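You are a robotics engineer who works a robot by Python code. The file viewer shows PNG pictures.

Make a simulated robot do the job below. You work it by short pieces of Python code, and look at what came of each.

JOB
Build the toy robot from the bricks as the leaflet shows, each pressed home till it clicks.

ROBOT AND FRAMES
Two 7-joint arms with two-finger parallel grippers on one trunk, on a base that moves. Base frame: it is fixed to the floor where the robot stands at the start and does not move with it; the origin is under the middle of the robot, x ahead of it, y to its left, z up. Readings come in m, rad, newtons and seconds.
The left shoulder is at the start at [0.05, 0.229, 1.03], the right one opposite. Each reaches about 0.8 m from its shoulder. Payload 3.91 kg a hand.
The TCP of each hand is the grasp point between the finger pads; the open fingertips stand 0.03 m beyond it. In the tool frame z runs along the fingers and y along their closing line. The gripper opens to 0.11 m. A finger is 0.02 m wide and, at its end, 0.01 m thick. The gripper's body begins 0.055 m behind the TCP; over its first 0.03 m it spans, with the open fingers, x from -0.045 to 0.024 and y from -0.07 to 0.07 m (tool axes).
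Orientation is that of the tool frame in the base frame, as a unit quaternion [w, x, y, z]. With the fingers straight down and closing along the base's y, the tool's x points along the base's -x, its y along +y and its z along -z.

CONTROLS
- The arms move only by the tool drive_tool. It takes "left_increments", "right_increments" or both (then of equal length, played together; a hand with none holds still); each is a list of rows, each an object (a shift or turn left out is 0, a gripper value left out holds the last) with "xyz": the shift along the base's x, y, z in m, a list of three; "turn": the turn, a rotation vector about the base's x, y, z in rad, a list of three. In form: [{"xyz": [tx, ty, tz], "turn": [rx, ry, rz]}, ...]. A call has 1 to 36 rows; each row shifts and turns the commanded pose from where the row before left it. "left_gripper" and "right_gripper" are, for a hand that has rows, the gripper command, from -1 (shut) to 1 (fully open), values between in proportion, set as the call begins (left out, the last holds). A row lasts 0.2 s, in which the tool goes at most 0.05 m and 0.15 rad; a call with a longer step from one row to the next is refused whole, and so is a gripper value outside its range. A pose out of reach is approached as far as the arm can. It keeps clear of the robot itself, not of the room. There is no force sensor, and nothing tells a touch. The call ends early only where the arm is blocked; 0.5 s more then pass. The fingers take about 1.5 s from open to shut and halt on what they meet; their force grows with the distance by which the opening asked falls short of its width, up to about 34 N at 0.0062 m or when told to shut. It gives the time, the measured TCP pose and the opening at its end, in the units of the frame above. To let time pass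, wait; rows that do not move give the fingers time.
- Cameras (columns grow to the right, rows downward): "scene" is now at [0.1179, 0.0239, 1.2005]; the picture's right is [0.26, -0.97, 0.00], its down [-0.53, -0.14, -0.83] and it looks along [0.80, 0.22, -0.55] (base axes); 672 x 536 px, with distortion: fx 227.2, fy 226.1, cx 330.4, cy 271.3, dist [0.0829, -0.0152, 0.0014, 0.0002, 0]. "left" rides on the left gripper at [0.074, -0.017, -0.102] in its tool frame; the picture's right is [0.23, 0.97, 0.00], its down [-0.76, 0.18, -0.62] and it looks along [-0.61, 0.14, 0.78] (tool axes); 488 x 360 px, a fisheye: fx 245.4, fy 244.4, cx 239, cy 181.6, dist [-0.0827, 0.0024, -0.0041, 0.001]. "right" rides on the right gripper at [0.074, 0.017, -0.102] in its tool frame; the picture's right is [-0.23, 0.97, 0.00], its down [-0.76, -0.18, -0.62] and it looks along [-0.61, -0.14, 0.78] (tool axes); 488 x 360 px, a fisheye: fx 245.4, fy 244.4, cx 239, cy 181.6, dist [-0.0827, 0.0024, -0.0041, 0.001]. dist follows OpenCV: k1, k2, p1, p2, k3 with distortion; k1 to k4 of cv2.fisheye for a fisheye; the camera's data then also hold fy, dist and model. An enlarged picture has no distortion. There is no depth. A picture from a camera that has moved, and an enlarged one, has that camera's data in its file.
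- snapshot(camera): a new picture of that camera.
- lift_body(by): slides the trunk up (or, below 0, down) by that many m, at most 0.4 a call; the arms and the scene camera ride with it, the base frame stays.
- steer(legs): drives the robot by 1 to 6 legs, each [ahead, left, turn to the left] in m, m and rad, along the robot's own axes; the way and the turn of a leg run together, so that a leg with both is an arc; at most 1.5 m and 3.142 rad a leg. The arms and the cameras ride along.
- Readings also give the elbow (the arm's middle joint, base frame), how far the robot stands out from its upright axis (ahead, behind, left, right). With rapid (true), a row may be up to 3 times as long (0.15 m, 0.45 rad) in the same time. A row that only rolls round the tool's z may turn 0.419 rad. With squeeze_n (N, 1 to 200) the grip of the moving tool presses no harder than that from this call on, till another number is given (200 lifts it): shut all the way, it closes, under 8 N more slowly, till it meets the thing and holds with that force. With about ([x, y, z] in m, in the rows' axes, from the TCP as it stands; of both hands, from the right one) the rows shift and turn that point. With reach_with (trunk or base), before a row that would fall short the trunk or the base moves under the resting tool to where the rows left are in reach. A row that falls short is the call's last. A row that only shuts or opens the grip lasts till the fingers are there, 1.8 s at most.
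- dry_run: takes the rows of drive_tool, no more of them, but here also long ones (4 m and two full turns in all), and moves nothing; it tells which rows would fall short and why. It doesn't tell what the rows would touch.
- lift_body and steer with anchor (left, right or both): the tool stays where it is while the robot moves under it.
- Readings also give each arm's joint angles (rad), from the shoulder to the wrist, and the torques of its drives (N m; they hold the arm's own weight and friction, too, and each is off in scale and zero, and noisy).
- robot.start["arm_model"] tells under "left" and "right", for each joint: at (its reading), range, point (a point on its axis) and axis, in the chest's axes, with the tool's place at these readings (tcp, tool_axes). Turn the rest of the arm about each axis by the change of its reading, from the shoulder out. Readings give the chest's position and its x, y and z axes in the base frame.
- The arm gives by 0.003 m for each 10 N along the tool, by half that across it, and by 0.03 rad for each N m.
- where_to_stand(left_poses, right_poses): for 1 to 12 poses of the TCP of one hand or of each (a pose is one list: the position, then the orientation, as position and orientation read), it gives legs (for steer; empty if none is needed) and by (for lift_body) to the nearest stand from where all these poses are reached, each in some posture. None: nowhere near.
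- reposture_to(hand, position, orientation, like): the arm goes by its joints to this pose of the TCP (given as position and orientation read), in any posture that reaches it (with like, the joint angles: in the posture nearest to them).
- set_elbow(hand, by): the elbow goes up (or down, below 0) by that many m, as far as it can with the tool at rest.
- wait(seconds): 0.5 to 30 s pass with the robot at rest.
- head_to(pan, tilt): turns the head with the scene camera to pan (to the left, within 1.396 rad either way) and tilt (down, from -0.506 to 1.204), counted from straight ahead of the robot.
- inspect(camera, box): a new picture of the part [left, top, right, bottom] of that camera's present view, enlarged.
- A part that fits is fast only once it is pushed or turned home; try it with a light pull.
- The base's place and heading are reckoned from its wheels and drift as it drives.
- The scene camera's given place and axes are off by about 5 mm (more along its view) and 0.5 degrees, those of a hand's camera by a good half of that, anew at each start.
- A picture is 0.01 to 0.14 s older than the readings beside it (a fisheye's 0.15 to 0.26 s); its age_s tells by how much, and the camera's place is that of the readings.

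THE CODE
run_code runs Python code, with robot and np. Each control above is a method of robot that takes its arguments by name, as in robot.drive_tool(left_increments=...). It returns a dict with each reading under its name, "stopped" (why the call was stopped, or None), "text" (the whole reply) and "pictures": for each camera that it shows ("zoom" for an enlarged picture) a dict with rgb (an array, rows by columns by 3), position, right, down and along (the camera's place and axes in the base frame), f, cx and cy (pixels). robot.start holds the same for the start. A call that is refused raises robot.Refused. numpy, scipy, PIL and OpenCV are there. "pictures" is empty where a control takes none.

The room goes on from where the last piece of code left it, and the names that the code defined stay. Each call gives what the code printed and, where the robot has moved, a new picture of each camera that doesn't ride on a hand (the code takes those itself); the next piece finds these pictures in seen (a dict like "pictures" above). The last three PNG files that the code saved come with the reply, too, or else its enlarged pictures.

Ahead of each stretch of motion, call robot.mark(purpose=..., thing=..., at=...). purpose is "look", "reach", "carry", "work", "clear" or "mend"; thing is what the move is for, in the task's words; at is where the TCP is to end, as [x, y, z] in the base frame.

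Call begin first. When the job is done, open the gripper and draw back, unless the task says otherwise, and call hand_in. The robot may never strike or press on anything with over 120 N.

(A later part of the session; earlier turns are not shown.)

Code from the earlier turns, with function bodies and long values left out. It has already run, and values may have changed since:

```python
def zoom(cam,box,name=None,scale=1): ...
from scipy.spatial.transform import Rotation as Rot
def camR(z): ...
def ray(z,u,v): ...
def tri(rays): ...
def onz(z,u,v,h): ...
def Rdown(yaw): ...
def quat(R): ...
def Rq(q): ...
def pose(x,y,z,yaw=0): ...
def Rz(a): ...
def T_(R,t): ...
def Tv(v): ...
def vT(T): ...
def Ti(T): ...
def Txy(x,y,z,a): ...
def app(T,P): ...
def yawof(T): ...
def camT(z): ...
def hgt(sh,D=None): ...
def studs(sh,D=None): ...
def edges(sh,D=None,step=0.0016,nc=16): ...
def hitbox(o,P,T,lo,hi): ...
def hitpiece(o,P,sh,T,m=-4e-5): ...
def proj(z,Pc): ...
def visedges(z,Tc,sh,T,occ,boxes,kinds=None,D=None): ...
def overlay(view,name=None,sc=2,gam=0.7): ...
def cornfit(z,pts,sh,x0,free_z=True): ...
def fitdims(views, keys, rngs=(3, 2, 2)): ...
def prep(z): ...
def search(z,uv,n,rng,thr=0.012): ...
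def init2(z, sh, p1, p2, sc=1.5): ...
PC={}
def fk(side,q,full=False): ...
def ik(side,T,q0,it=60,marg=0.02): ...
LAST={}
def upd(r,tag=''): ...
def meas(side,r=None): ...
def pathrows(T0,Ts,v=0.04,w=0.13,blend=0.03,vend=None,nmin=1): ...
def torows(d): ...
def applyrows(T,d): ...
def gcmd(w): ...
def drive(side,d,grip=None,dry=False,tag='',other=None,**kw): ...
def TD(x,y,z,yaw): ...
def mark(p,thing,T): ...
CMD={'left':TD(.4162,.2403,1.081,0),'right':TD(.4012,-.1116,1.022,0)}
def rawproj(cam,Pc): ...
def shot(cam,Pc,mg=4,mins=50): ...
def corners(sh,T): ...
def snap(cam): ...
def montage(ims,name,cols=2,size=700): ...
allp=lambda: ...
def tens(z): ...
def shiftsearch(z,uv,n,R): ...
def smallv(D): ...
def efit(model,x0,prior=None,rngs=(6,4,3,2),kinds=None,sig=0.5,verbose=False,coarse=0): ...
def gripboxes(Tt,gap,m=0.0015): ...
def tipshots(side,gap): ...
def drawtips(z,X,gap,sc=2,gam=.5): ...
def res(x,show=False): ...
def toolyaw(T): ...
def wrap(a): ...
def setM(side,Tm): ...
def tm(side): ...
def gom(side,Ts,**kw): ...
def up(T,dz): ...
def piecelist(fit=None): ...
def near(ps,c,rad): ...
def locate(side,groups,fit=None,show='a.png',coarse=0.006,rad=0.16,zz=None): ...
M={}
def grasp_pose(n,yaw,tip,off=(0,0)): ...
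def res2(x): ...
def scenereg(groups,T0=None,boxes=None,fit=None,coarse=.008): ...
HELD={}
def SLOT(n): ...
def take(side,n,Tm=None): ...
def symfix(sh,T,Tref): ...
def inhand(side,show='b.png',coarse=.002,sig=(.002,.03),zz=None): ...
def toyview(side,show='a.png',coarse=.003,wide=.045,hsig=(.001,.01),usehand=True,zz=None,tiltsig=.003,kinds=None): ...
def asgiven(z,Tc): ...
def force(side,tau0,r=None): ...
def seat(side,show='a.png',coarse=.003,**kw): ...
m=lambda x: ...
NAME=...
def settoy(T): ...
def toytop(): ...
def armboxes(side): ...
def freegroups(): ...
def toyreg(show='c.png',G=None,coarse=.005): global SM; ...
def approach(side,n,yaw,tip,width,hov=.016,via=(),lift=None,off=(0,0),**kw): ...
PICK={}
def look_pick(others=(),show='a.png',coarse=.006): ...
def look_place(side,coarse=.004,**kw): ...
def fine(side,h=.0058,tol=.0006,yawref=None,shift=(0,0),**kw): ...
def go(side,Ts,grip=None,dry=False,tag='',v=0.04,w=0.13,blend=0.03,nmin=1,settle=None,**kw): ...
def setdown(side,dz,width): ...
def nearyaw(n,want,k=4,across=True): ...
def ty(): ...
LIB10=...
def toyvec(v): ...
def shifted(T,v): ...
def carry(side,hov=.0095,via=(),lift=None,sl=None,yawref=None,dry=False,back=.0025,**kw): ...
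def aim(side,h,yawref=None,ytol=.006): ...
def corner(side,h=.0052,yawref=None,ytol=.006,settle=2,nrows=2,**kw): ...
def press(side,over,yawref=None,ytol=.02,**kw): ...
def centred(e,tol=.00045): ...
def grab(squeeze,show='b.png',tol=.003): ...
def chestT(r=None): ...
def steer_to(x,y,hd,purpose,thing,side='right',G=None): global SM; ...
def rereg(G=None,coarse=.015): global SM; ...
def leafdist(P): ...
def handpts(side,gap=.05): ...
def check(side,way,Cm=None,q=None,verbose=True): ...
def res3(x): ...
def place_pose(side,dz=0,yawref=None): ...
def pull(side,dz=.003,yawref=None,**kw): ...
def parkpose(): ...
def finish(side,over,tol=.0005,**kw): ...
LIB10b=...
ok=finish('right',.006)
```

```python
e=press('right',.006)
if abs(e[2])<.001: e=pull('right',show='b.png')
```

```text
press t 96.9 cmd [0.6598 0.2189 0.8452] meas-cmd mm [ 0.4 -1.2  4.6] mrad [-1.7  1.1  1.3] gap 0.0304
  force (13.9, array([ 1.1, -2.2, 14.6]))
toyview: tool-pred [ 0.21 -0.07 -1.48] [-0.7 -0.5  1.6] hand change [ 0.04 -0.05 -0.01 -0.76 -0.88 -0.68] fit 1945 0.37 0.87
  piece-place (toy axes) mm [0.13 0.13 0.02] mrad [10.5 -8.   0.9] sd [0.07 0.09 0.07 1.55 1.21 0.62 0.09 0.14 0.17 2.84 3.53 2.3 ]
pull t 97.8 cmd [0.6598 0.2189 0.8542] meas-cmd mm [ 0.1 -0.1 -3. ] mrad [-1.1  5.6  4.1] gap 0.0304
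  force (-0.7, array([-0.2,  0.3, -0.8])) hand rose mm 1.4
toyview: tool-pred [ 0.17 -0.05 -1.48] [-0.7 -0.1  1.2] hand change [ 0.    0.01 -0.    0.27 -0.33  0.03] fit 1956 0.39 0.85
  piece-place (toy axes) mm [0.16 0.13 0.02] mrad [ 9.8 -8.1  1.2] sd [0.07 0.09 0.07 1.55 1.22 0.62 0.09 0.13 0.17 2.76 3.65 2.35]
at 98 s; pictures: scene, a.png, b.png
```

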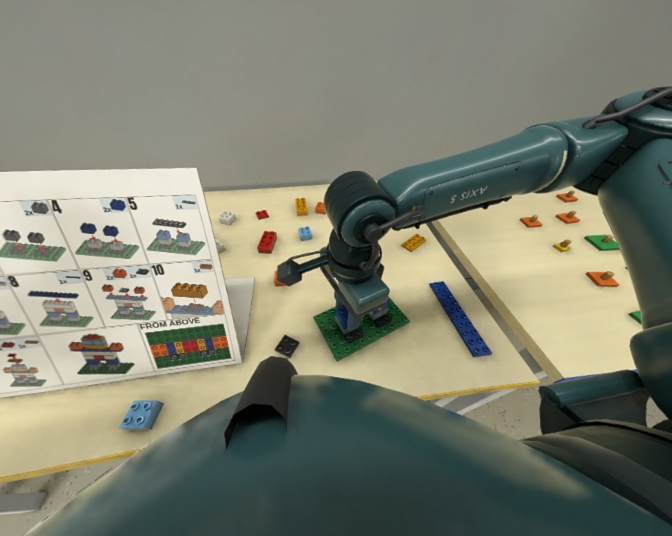

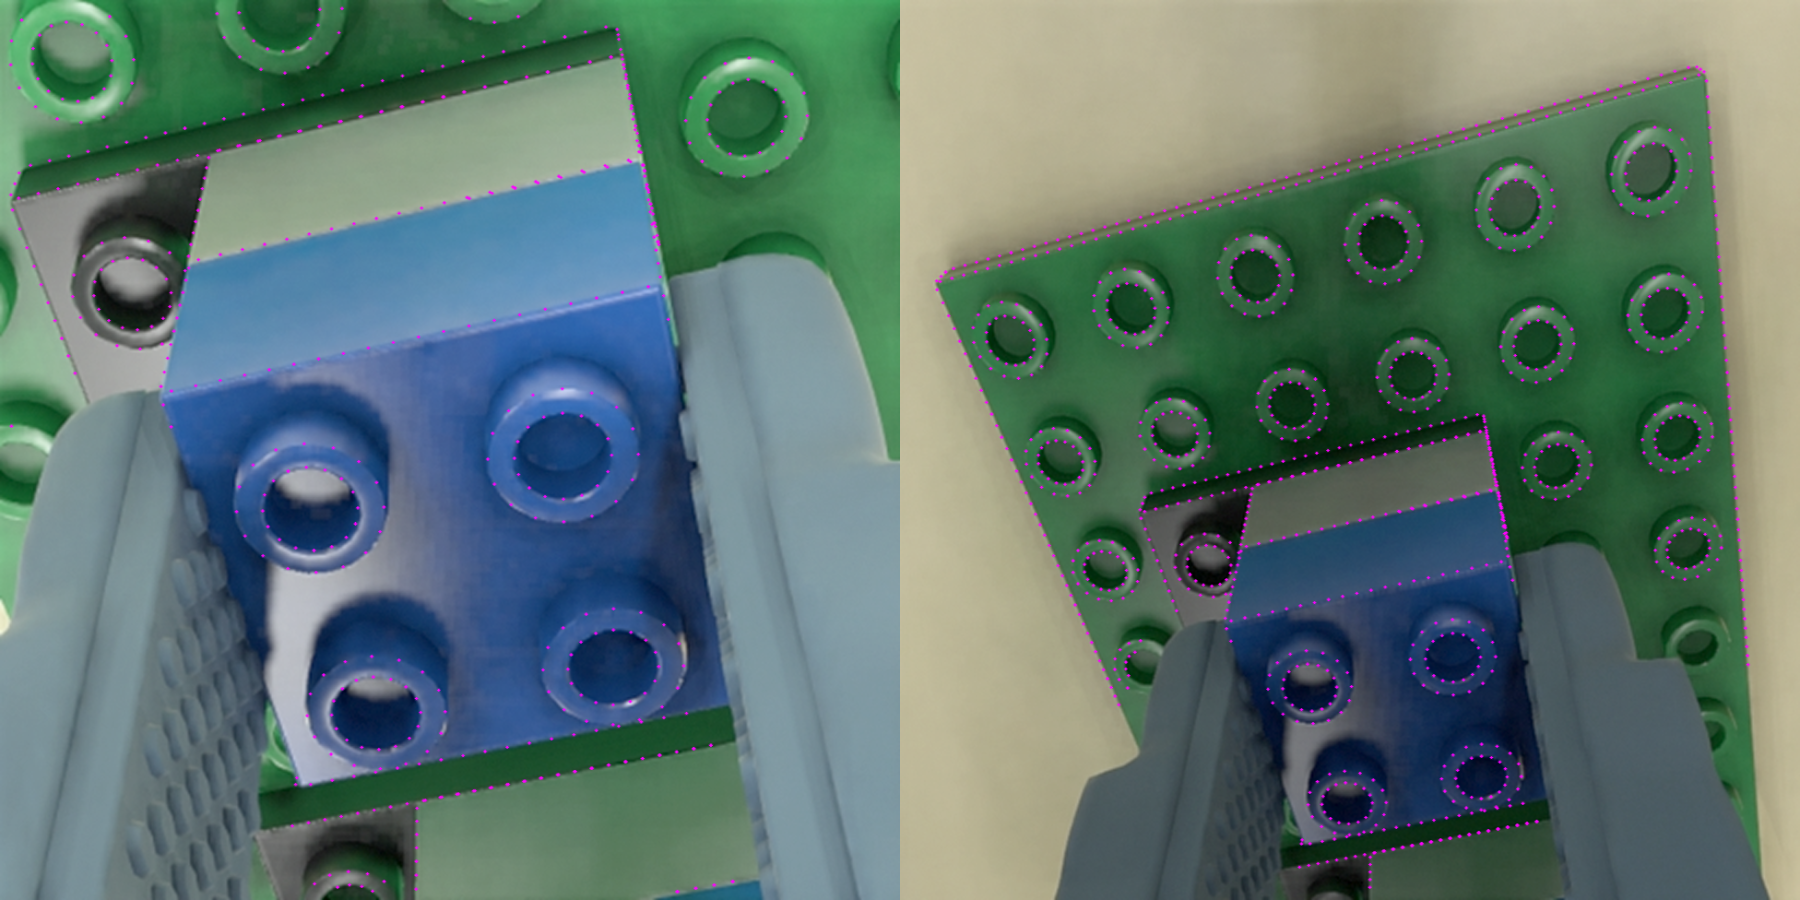

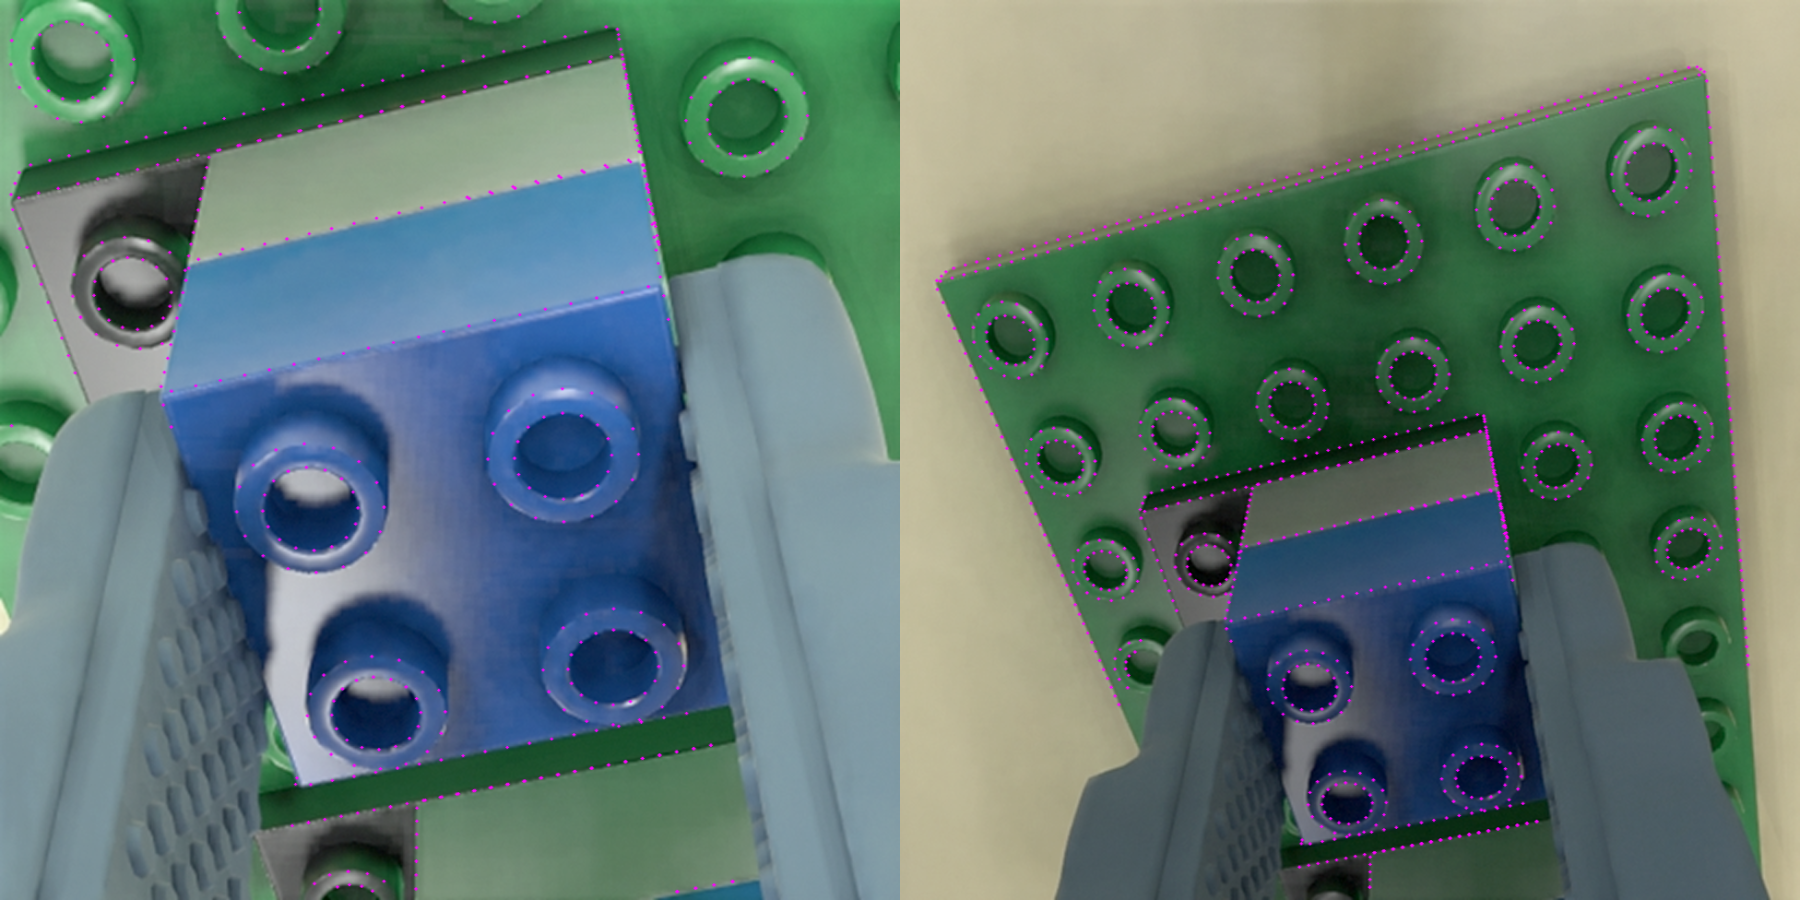

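```python
LIB13=r'''
def relevel(side,e):
    CMD[side][:3,:3]=Rot.from_rotvec([e[0],e[1],0]).as_matrix()@CMD[side][:3,:3]
def standT(x,y,hd): return Txy(x,y,0,np.radians(hd))
def far_reach(n,yaw,stand,width,tipz=.06,side='right',at=None,dry=False):
    """stretch out first, so that the turn of the base brings the hand over the piece"""
    G=grasp_pose(n,yaw,tipz) if at is None else at
    Cm=Ti(M[side])@chestT();W=Cm@Ti(standT(*stand))@G;T0=tm(side);zt=max(toytop()+.03+.02,W[2,3])
    A=up(T0,zt-T0[2,3]);d=W[:2,3]-T0[:2,3];L=np.linalg.norm(d);way=[A]
    if zt>W[2,3]+.02:
        B=A.copy();B[:2,3]+=d/L*.11;B[:3,:3]=Rot.from_rotvec(Rot.from_matrix(W[:3,:3]@A[:3,:3].T).as_rotvec()*.11/L).as_matrix()@A[:3,:3];way.append(B)
    way.append(W)
    r=gom(side,way,dry=True,blend=.025,settle=0)
    if 'short' in r['text']: raise RuntimeError('short')
    if dry: return way
    mark('reach',NAME[n],M[side]@G)
    gom(side,way,grip=gcmd(width),tag='stretch',blend=.025,settle=0)
    steer_to(*stand,'reach',NAME[n]);rereg()
def descend(side,n,yaw,tip,hov=.014,off=(0,0),way=(),dry=False):
    G=grasp_pose(n,yaw,tip,off);Hv=up(G,PC[n]['T'][2,3]+hgt(PC[n]['sh'])+hov+.03-G[2,3])
    d=pathrows(CMD[side],[M[side]@T for T in list(way)+[up(Hv,.003)]],v=.025,blend=.02)
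    d=np.vstack([d,[0,0,-.003,0,0,0],np.zeros((2,6))])
    r=drive(side,np.vstack([d,[0,0,G[2,3]-Hv[2,3],0,0,0]]),dry=True)
    if 'short' in r['text']: raise RuntimeError('short')
    mark('reach',NAME[n],M[side]@G);PICK.update(side=side,n=n,yaw=yaw,tip=tip,off=off)
    if not dry: drive(side,d,tag='hover '+n)
def grab(squeeze,show='b.png',tol=.003,settle=1):
    side,n=PICK['side'],PICK['n'];G=grasp_pose(n,PICK['yaw'],PICK['tip'],PICK['off'])
    e=np.linalg.norm(G[:2,3]-tm(side)[:2,3]);h=tm(side)[2,3]-G[2,3]
    d=pathrows(CMD[side],[M[side]@T for T in([up(G,h*.6)] if e>.001 else [])+[up(G,.002)]],v=.014,blend=.002)
    drive(side,np.vstack([d,[0,0,-.002,0,0,0],np.zeros((settle,6))]),tag='down')
    Tm,zz=locate(side,[[n]],fit=[n],show=None,coarse=.003)
    d=Tm[:3,3]-G[:3,3];print('  off in tool axes',np.round(Tm[:3,:3].T@d*1e3,1))
    if np.linalg.norm(d[:2])>.0025 or abs(d[2])>tol: raise RuntimeError('grasp pose off')
    close(squeeze,show)
def close(squeeze,show='b.png'):
    side,n=PICK['side'],PICK['n']
    drive(side,np.zeros((1,6)),grip=-1,squeeze_n=squeeze,tag='close')
    take(side,n);inhand(side,show=show,coarse=.003,sig=(.003,.03))
    setM(side,up(tm(side),PC[n]['T'][2,3]-(tm(side)@HELD[side]['T'])[2,3]))
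'''
exec(LIB13)
setdown('right',.0029,.040)
relevel('right',(-.001,.004))
yw=nearyaw('k26',0,2)
far_reach('k26',yw,(.334,.272,32),.040)
toyreg()
```

```text
set down t 98.3 cmd [0.6598 0.2189 0.8513] meas-cmd mm [-0.6  0.1 -2.3] mrad [-0.5  2.8  4.1] gap 0.0304
open t 98.9 cmd [0.6598 0.2189 0.8513] meas-cmd mm [ 0.3 -1.4 -3.7] mrad [-1.1  5.6  4.1] gap 0.0403
dry 14 every row is in reach
stretch t 102.2 cmd [ 0.9617 -0.1379  0.8655] meas-cmd mm [ 1.  -0.6 -2.6] mrad [-0.9  6.3  8.4] gap 0.0403
steer t 104.0 leg [-0.0149  0.0022] 0.4481061330645524 chest [0.3318, 0.272, 1.033] 30.95589595049119 stopped None
scenereg [ 1.96 -2.82  0.86] [1.1 1.4 4.7] 6357 0.66 0.67
  map shift at table [ 1.7 -0.7  0. ] 4.7
scenereg [-1.11  1.1  -0.81] [-0.9 -1.8 -1.2] 4418 0.28 0.94
toy moved [-1.   -0.9  -7.37] 3122 0.89
at 104 s; pictures: scene, c.png
```

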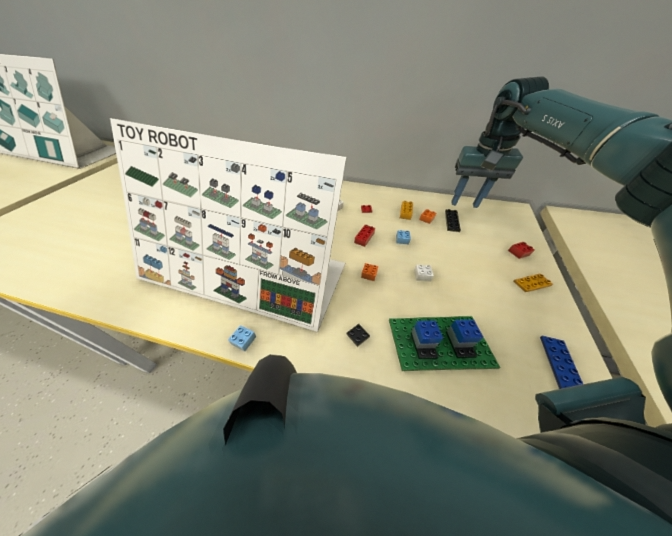

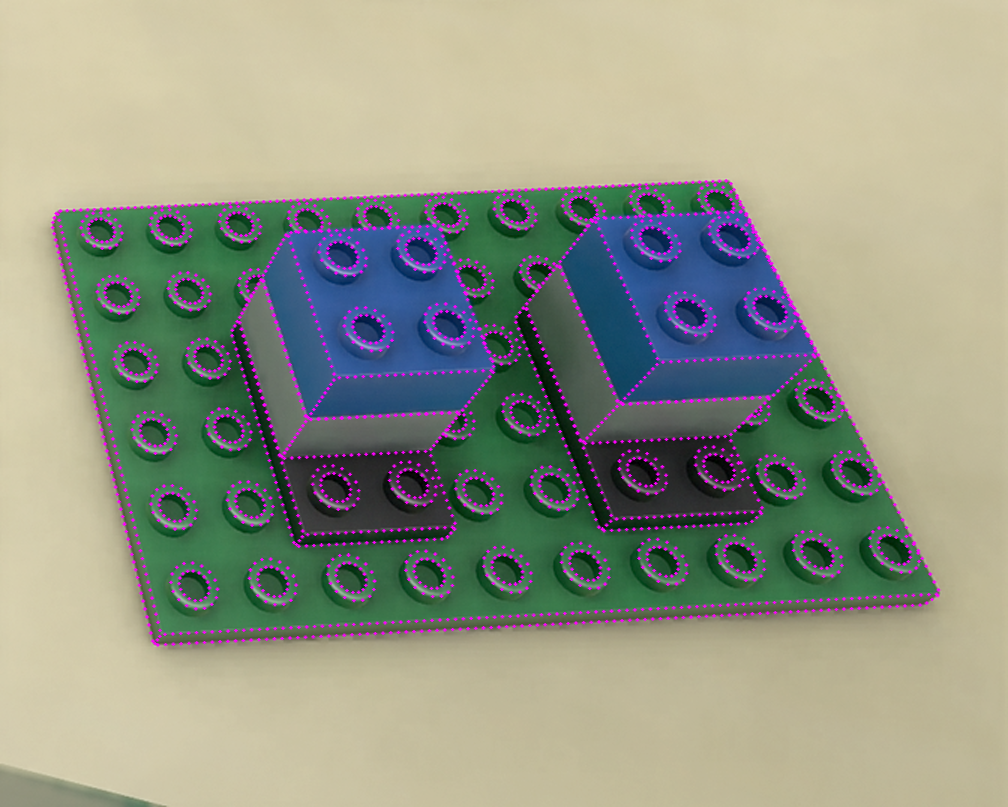

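```python
def descend(side,n,yaw,tip,hov=.014,off=(0,0),way=(),width=None):
    G=grasp_pose(n,yaw,tip,off);Hv=up(G,PC[n]['T'][2,3]+hgt(PC[n]['sh'])+hov+.03-G[2,3])
    d=pathrows(CMD[side],[M[side]@T for T in list(way)+[up(Hv,.003)]],v=.025,blend=.02)
    d=np.vstack([d,[0,0,-.003,0,0,0],np.zeros((2,6))])
    r=drive(side,np.vstack([d,[0,0,G[2,3]-Hv[2,3],0,0,0]]),dry=True)
    if 'short' in r['text']: raise RuntimeError('short')
    mark('reach',NAME[n],M[side]@G);PICK.update(side=side,n=n,yaw=yaw,tip=tip,off=off)
    drive(side,d,tag='hover '+n,grip=None if width is None else gcmd(width))
descend('right','k26',yw,.0072,hov=.012,width=.0293)
look_pick(['or1']);
```

```text
dry 6 every row is in reach
hover k26 t 105.1 cmd [1.0627 0.1674 0.8294] meas-cmd mm [ 0.6  0.  -0.4] mrad [-6.  -0.3  4.7] gap 0.0291
locate: map-pred mm [-1.08  1.7   0.93] mrad [-6.1  0.2  1.8] sd [0.06 0.05 0.08 1.   1.38 0.52] 1787 0.31 0.94 tips above table 19.2
at 105 s; pictures: scene, a.png
```

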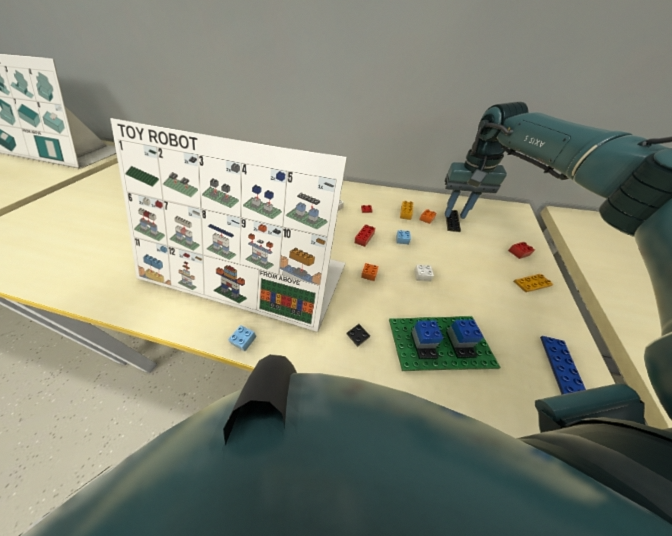

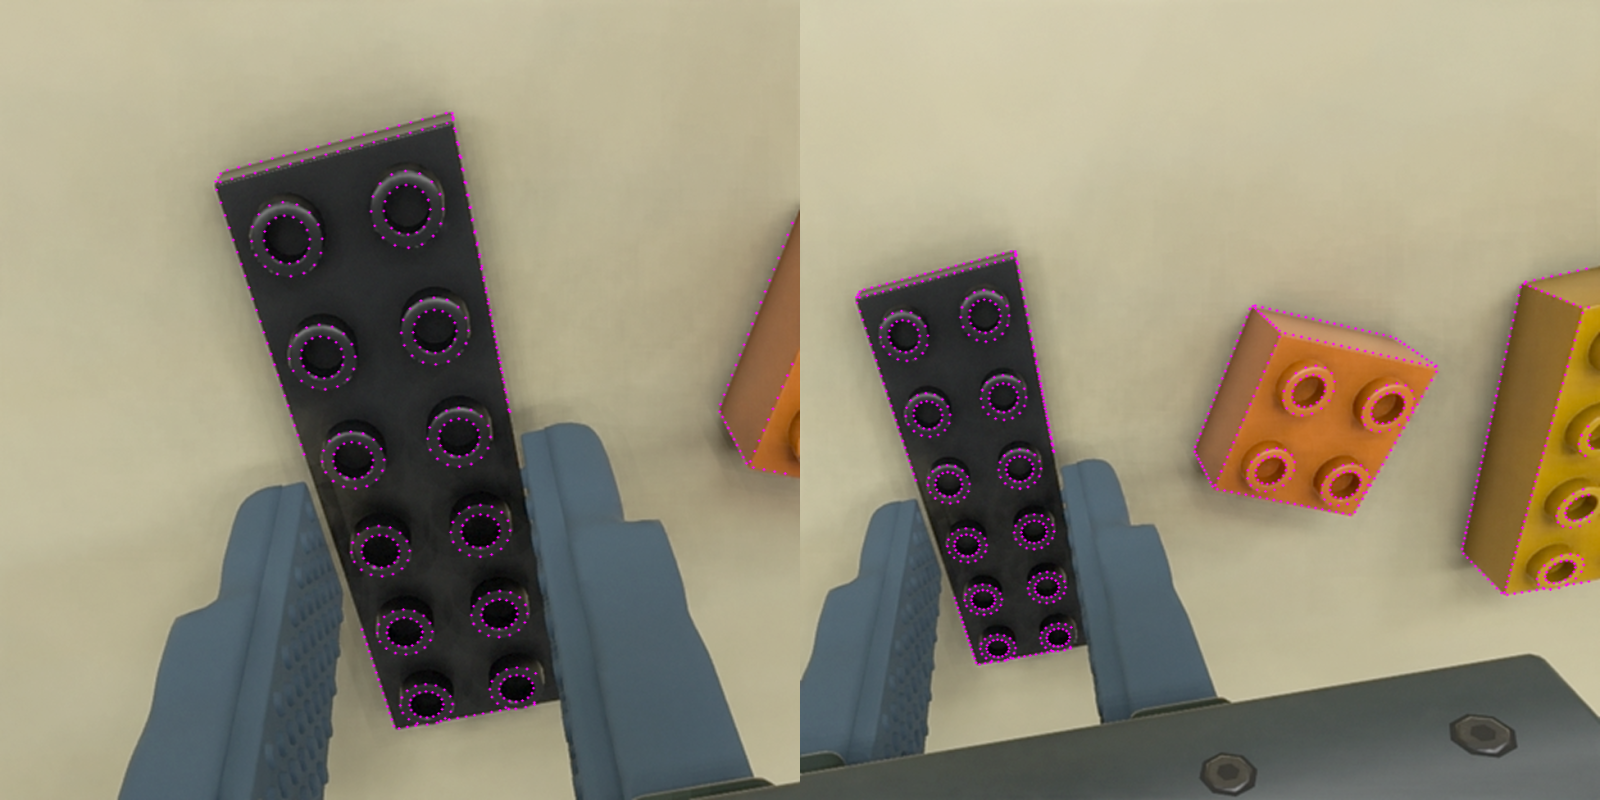

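```python
relevel('right',(-.004,0))
grab(22,tol=.0012,settle=2)
assert LAST['right_finger_gap']<.0265 and LAST['right_finger_gap']>.022
mark('carry',NAME['k26'],M['right']@place_pose('right'))
r=go('right',up(CMD['right'],.06),tag='lift',settle=0,v=.025)
steer_to(.350,.272,6,'carry',NAME['k26'])
rereg()
carry('right',lift=0)
e=look_place('right')
```

```text
down t 106.0 cmd [1.0637 0.1657 0.8174] meas-cmd mm [ 1.3  0.4 -0.4] mrad [-4.  -0.2  6.5] gap 0.0291
locate: map-pred mm [-0.11 -0.8   0.34] mrad [-1.1  1.6  0.2] sd [0.06 0.08 0.14 2.61 1.99 0.95] 587 0.22 0.95 tips above table 7.5
  off in tool axes [ 0.2 -0.8 -0.3]
close t 106.8 cmd [1.0637 0.1657 0.8174] meas-cmd mm [ 1.2  0.5 -0.4] mrad [-6.  -0.3  6.5] gap 0.025
inhand: bottom centre in tool mm [-0.25 -0.02 37.4 ] mrad [-2.3 -3.4 -0.6] change [ 0.07 -0.81  0.15  2.34 -3.42  0.76] sd [0.09 0.05 0.15 5.23 2.59 0.95] 551 0.24 0.96
lift t 108.1 cmd [1.0637 0.1657 0.8774] meas-cmd mm [-0.9 -0.8 -0.2] mrad [-4.  -0.2  6.5] gap 0.025
steer t 109.8 leg [ 0.0154 -0.0021] -0.449651214779597 chest [0.3464, 0.2738, 1.0337] 5.704322207266744 stopped None
scenereg [-0.68  1.42  0.04] [ 0.3  0.6 -1.9] 7219 0.27 0.93
  map shift at table [-0.9  0.9  0. ] -1.9
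dry 19 every row is in reach
carry k26 t 113.7 cmd [0.6685 0.1905 0.8778] meas-cmd mm [0.1 0.8 0.1] mrad [-3.3  2.2  6.3] gap 0.025
inhand: bottom centre in tool mm [-0.34 -0.11 37.49] mrad [-0.4 -5.  -0.5] change [ 0.09 -0.09 -0.09 -1.94 -1.54 -0.07] sd [0.08 0.06 0.15 5.56 2.61 1.01] 538 0.26 0.91
toyview: tool-pred [0.15 2.05 0.24] [-2.2 -0.5 -2.6] hand change [ 0.   -0.01 -0.02 -1.03  0.25 -0.01] fit 3232 0.27 0.94
  piece-place (toy axes) mm [-4.16 -1.69  9.63] mrad [-1.  -6.9 -2.7] sd [0.1  0.08 0.08 0.94 1.24 0.43 0.06 0.04 0.11 3.89 1.94 0.76]
at 114 s; pictures: scene, b.png, a.png
```

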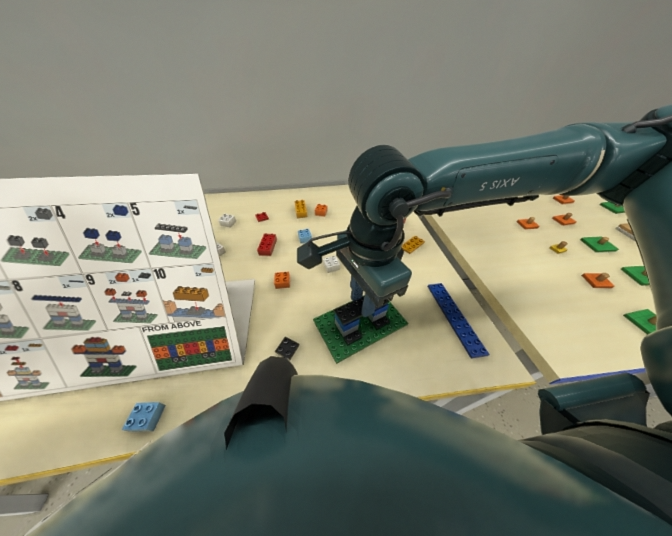

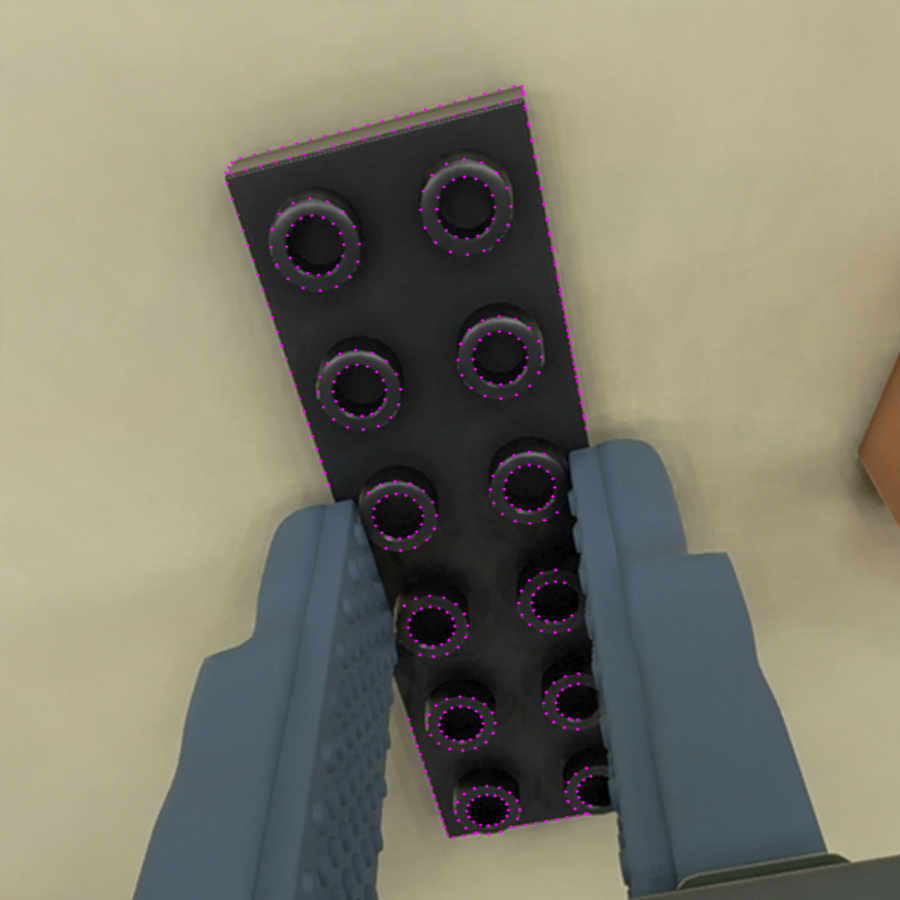

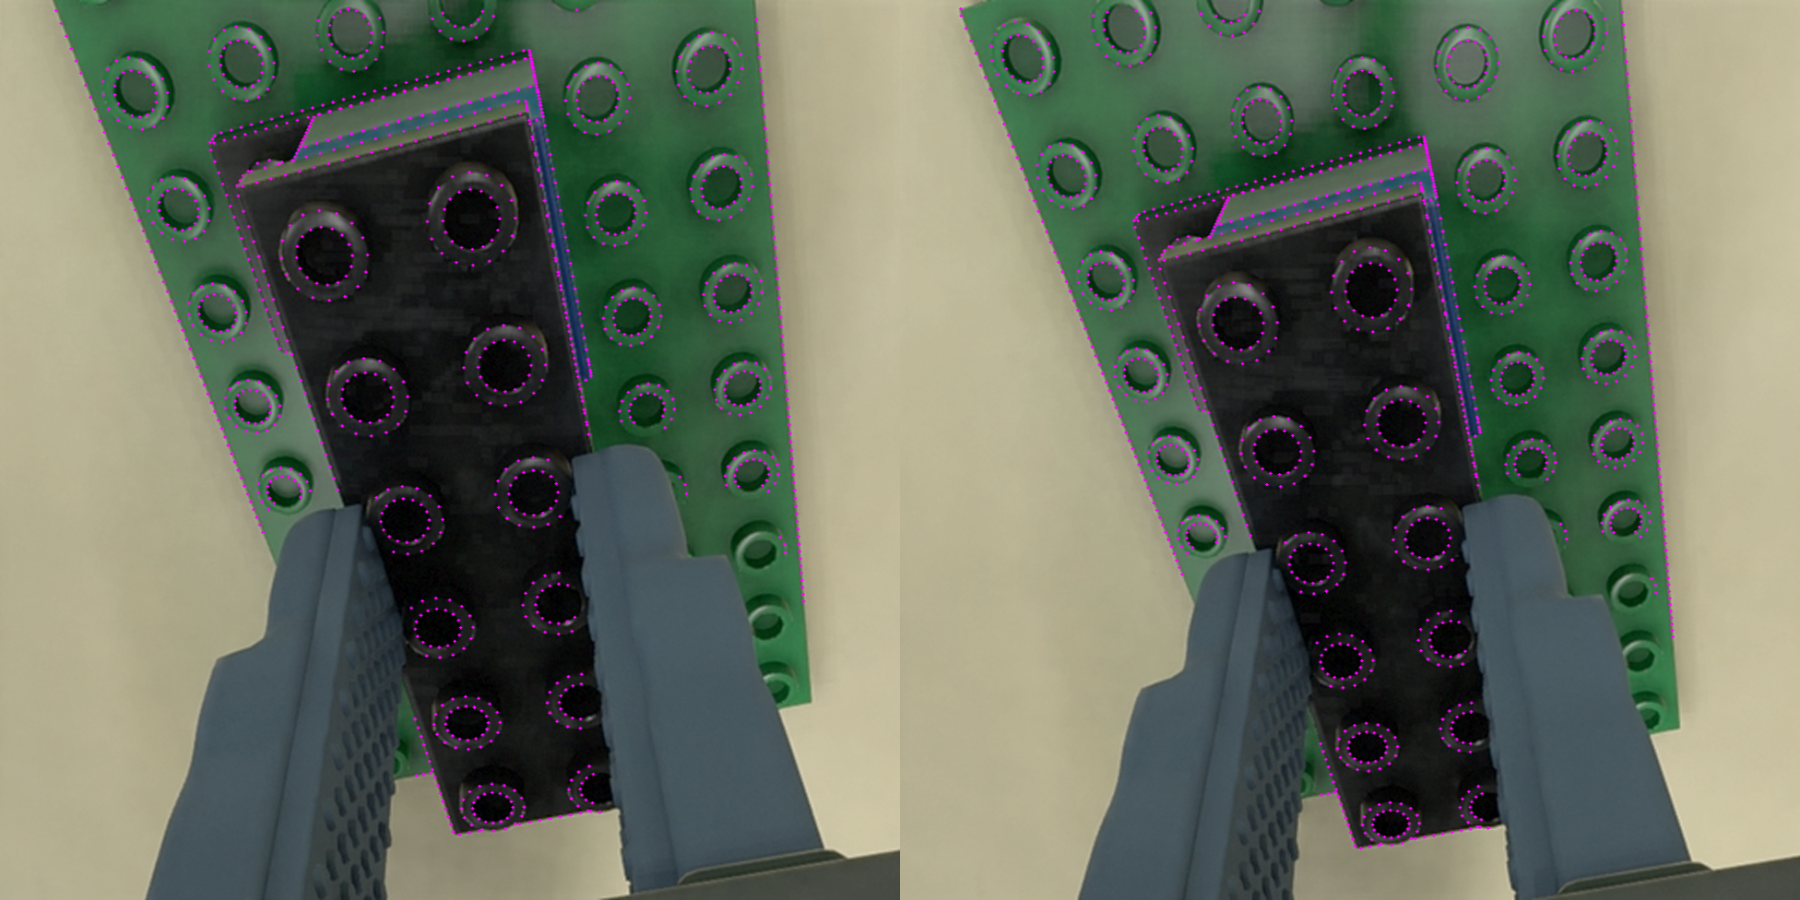

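```python
ok=finish('right',.010,tol=.00055,h=.0054);print(ok)
```

```text
slant t 114.6 cmd [0.6716 0.1871 0.8735] meas-cmd mm [ 1.5 -0.3 -0.8] mrad [-3.8  5.   3.6] gap 0.025
toyview: tool-pred [ 0.15  0.07 -0.19] [-2.8  2.  -0.3] hand change [-0.04 -0.    0.03 -0.29  0.89  0.03] fit 3498 0.3 0.91
  piece-place (toy axes) mm [0.13 0.01 5.23] mrad [-3.8 -5.7 -2.9] sd [0.07 0.07 0.07 0.82 0.91 0.43 0.06 0.04 0.11 3.91 1.95 0.76]
  centred [0.03 0.06]
press t 116.1 cmd [0.6715 0.187  0.8583] meas-cmd mm [1.2 1.  8.9] mrad [-1.1 -1.7  3.6] gap 0.025
  force (21.1, array([ 0.2, -3.6, 22.6]))
toyview: tool-pred [-0.03  0.13 -1.52] [-1.8 -2.2 -0.1] hand change [-0.01 -0.02  0.23 -2.02  2.59  0.35] fit 3496 0.29 0.93
  piece-place (toy axes) mm [-0.05  0.06  0.21] mrad [-1.6 -3.7  0.3] sd [0.06 0.06 0.07 0.79 0.87 0.42 0.06 0.04 0.11 3.91 1.92 0.76]
pull t 117.2 cmd [0.6715 0.187  0.8711] meas-cmd mm [ 0.6 -0.9 -0.7] mrad [-3.8  5.   3.6] gap 0.025
  force (-1.4, array([-0. ,  0.2, -1.4])) hand rose mm 3.2
toyview: tool-pred [-0.06  0.16 -1.27] [-2.3 -2.3  0.2] hand change [-0.01  0.    0.03 -1.41  0.67 -0.04] fit 3503 0.28 0.93
  piece-place (toy axes) mm [-0.07  0.05  0.27] mrad [-3.1 -3.6  0.2] sd [0.06 0.06 0.07 0.78 0.86 0.42 0.06 0.04 0.11 3.89 1.91 0.76]
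True
at 117 s; pictures: scene, a.png, b.png
```

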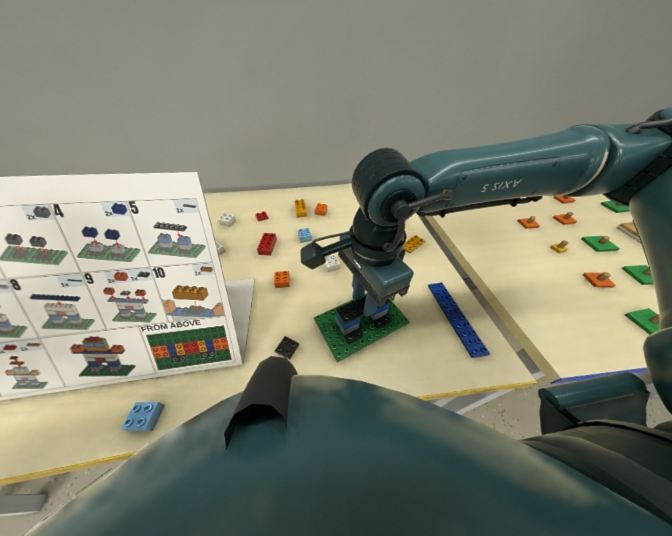

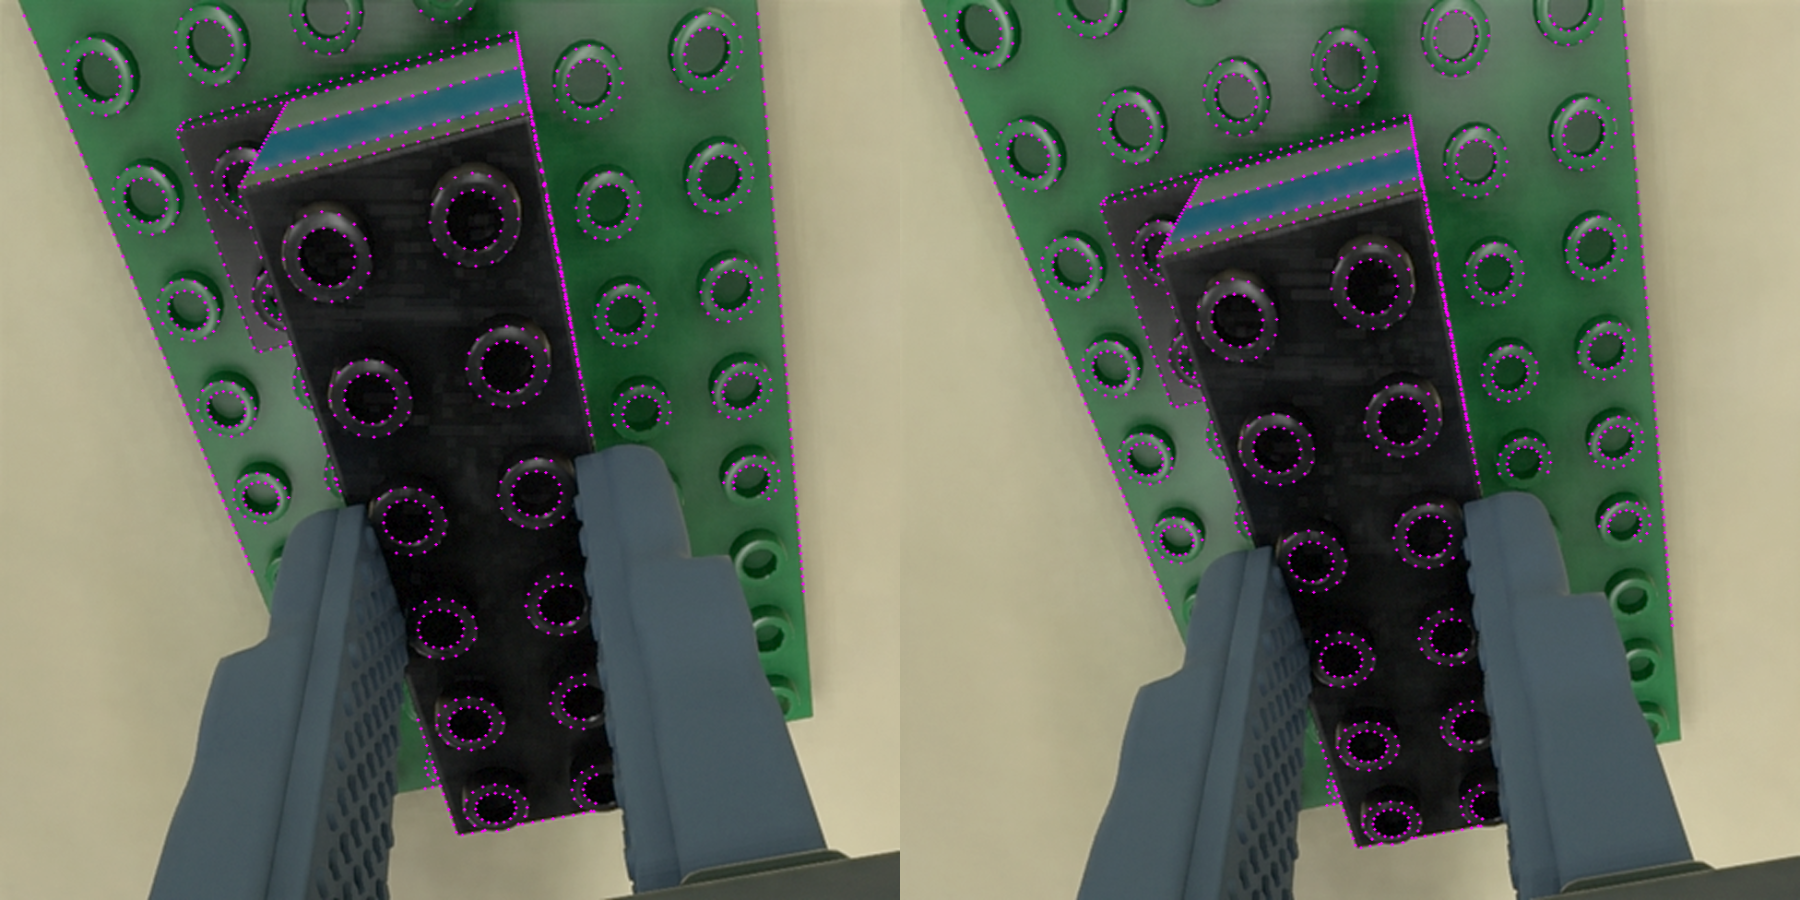

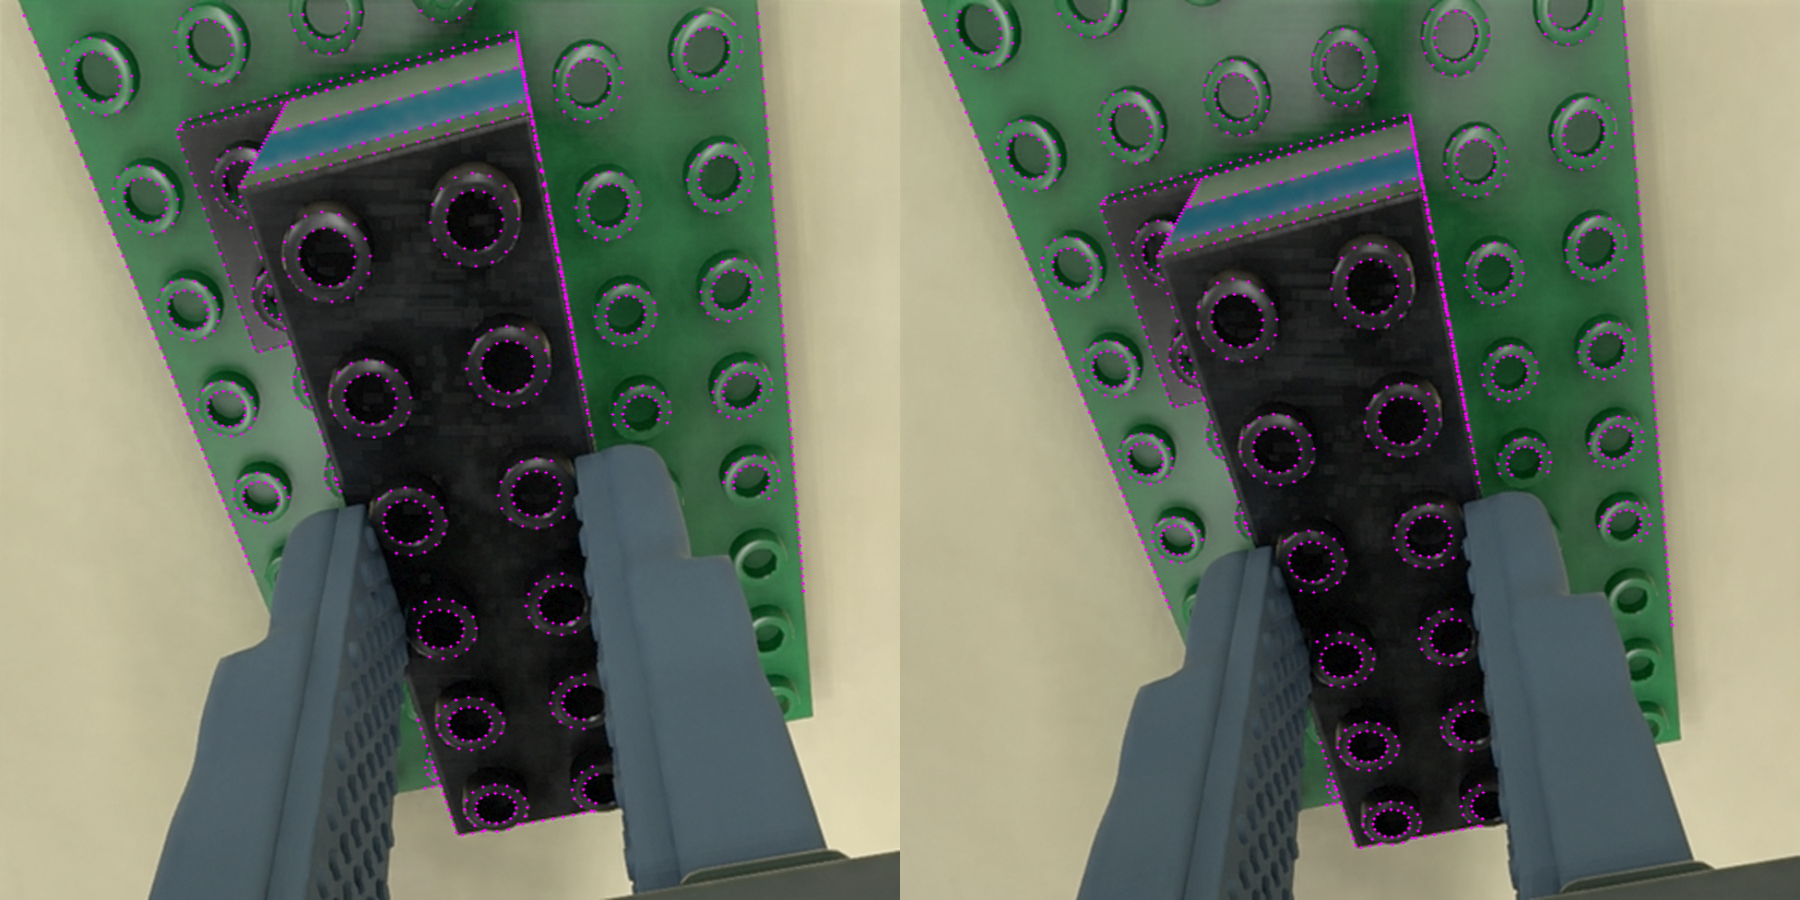

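```python
setdown('right',.0029,.036)
approach('right','white1',nearyaw('white1',ty()),.0085,.043)
look_pick(['lb1'],show=None);toyreg()
grab(30,tol=.0035)
carry('right')
e=look_place('right')
```

```text
set down t 117.7 cmd [0.6715 0.187  0.8682] meas-cmd mm [-0.3 -1.1  0.3] mrad [-3.8  5.   3.6] gap 0.025
open t 118.3 cmd [0.6715 0.187  0.8682] meas-cmd mm [-0.4 -1.   0.4] mrad [-3.8  5.   3.6] gap 0.0359
dry 9 every row is in reach
hover white1 t 120.3 cmd [0.8265 0.226  0.8451] meas-cmd mm [-0.4  1.  -1.1] mrad [2.5 3.2 5.1] gap 0.0427
locate: map-pred mm [-0.13  0.76 -0.41] mrad [-0.8  4.1 -0.5] sd [0.11 0.09 0.13 1.52 2.07 0.67] 939 0.32 0.85 tips above table 34.7
scenereg [-0.14  0.38 -0.12] [-0.5 -0.3 -0.3] 3907 0.28 0.95
toy moved [ 1.09  0.34 -3.1 ] 3173 0.83
down t 121.5 cmd [0.8266 0.2252 0.8188] meas-cmd mm [-0.5  2.  -0.1] mrad [2.4 3.2 4.6] gap 0.0427
locate: map-pred mm [-0.02 -1.13  1.2 ] mrad [-2.1  1.7  0.8] sd [0.09 0.06 0.16 2.02 2.22 1.73] 300 0.42 0.85 tips above table 9.7
  off in tool axes [-1.1 -0.3 -1.2]
close t 122.5 cmd [0.8266 0.2252 0.8188] meas-cmd mm [-0.4  1.9 -0.2] mrad [2.4 3.2 4.6] gap 0.0305
inhand: bottom centre in tool mm [ 0.76  0.07 39.07] mrad [-6.1 -6.7  0.5] change [0.24 0.33 0.63 6.7  6.06 0.34] sd [0.09 0.14 0.18 3.32 3.75 2.83] 244 0.5 0.73
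dry 13 every row is in reach
carry white1 t 125.2 cmd [0.6812 0.1572 0.8855] meas-cmd mm [-0.7  0.3 -0.4] mrad [1.2 8.9 3. ] gap 0.0305
inhand: bottom centre in tool mm [ 0.82  0.14 38.95] mrad [-7.9 -6.6 -0.3] change [-0.08 -0.06  0.11 -0.1   1.81  0.8 ] sd [0.09 0.12 0.16 2.73 3.64 2.64] 240 0.39 0.82
toyview: tool-pred [ 0.14 -0.69  0.04] [ 0.4  6.  -1.8] hand change [ 0.   -0.05  0.03 -0.35 -0.46 -0.81] fit 2033 0.39 0.88
  piece-place (toy axes) mm [-2.02 -2.77  9.68] mrad [ 2.  -3.6 -1.9] sd [0.05 0.04 0.08 0.5  0.62 0.45 0.07 0.11 0.15 2.5  3.08 2.29]
at 125 s; pictures: scene, c.png, b.png, a.png
```

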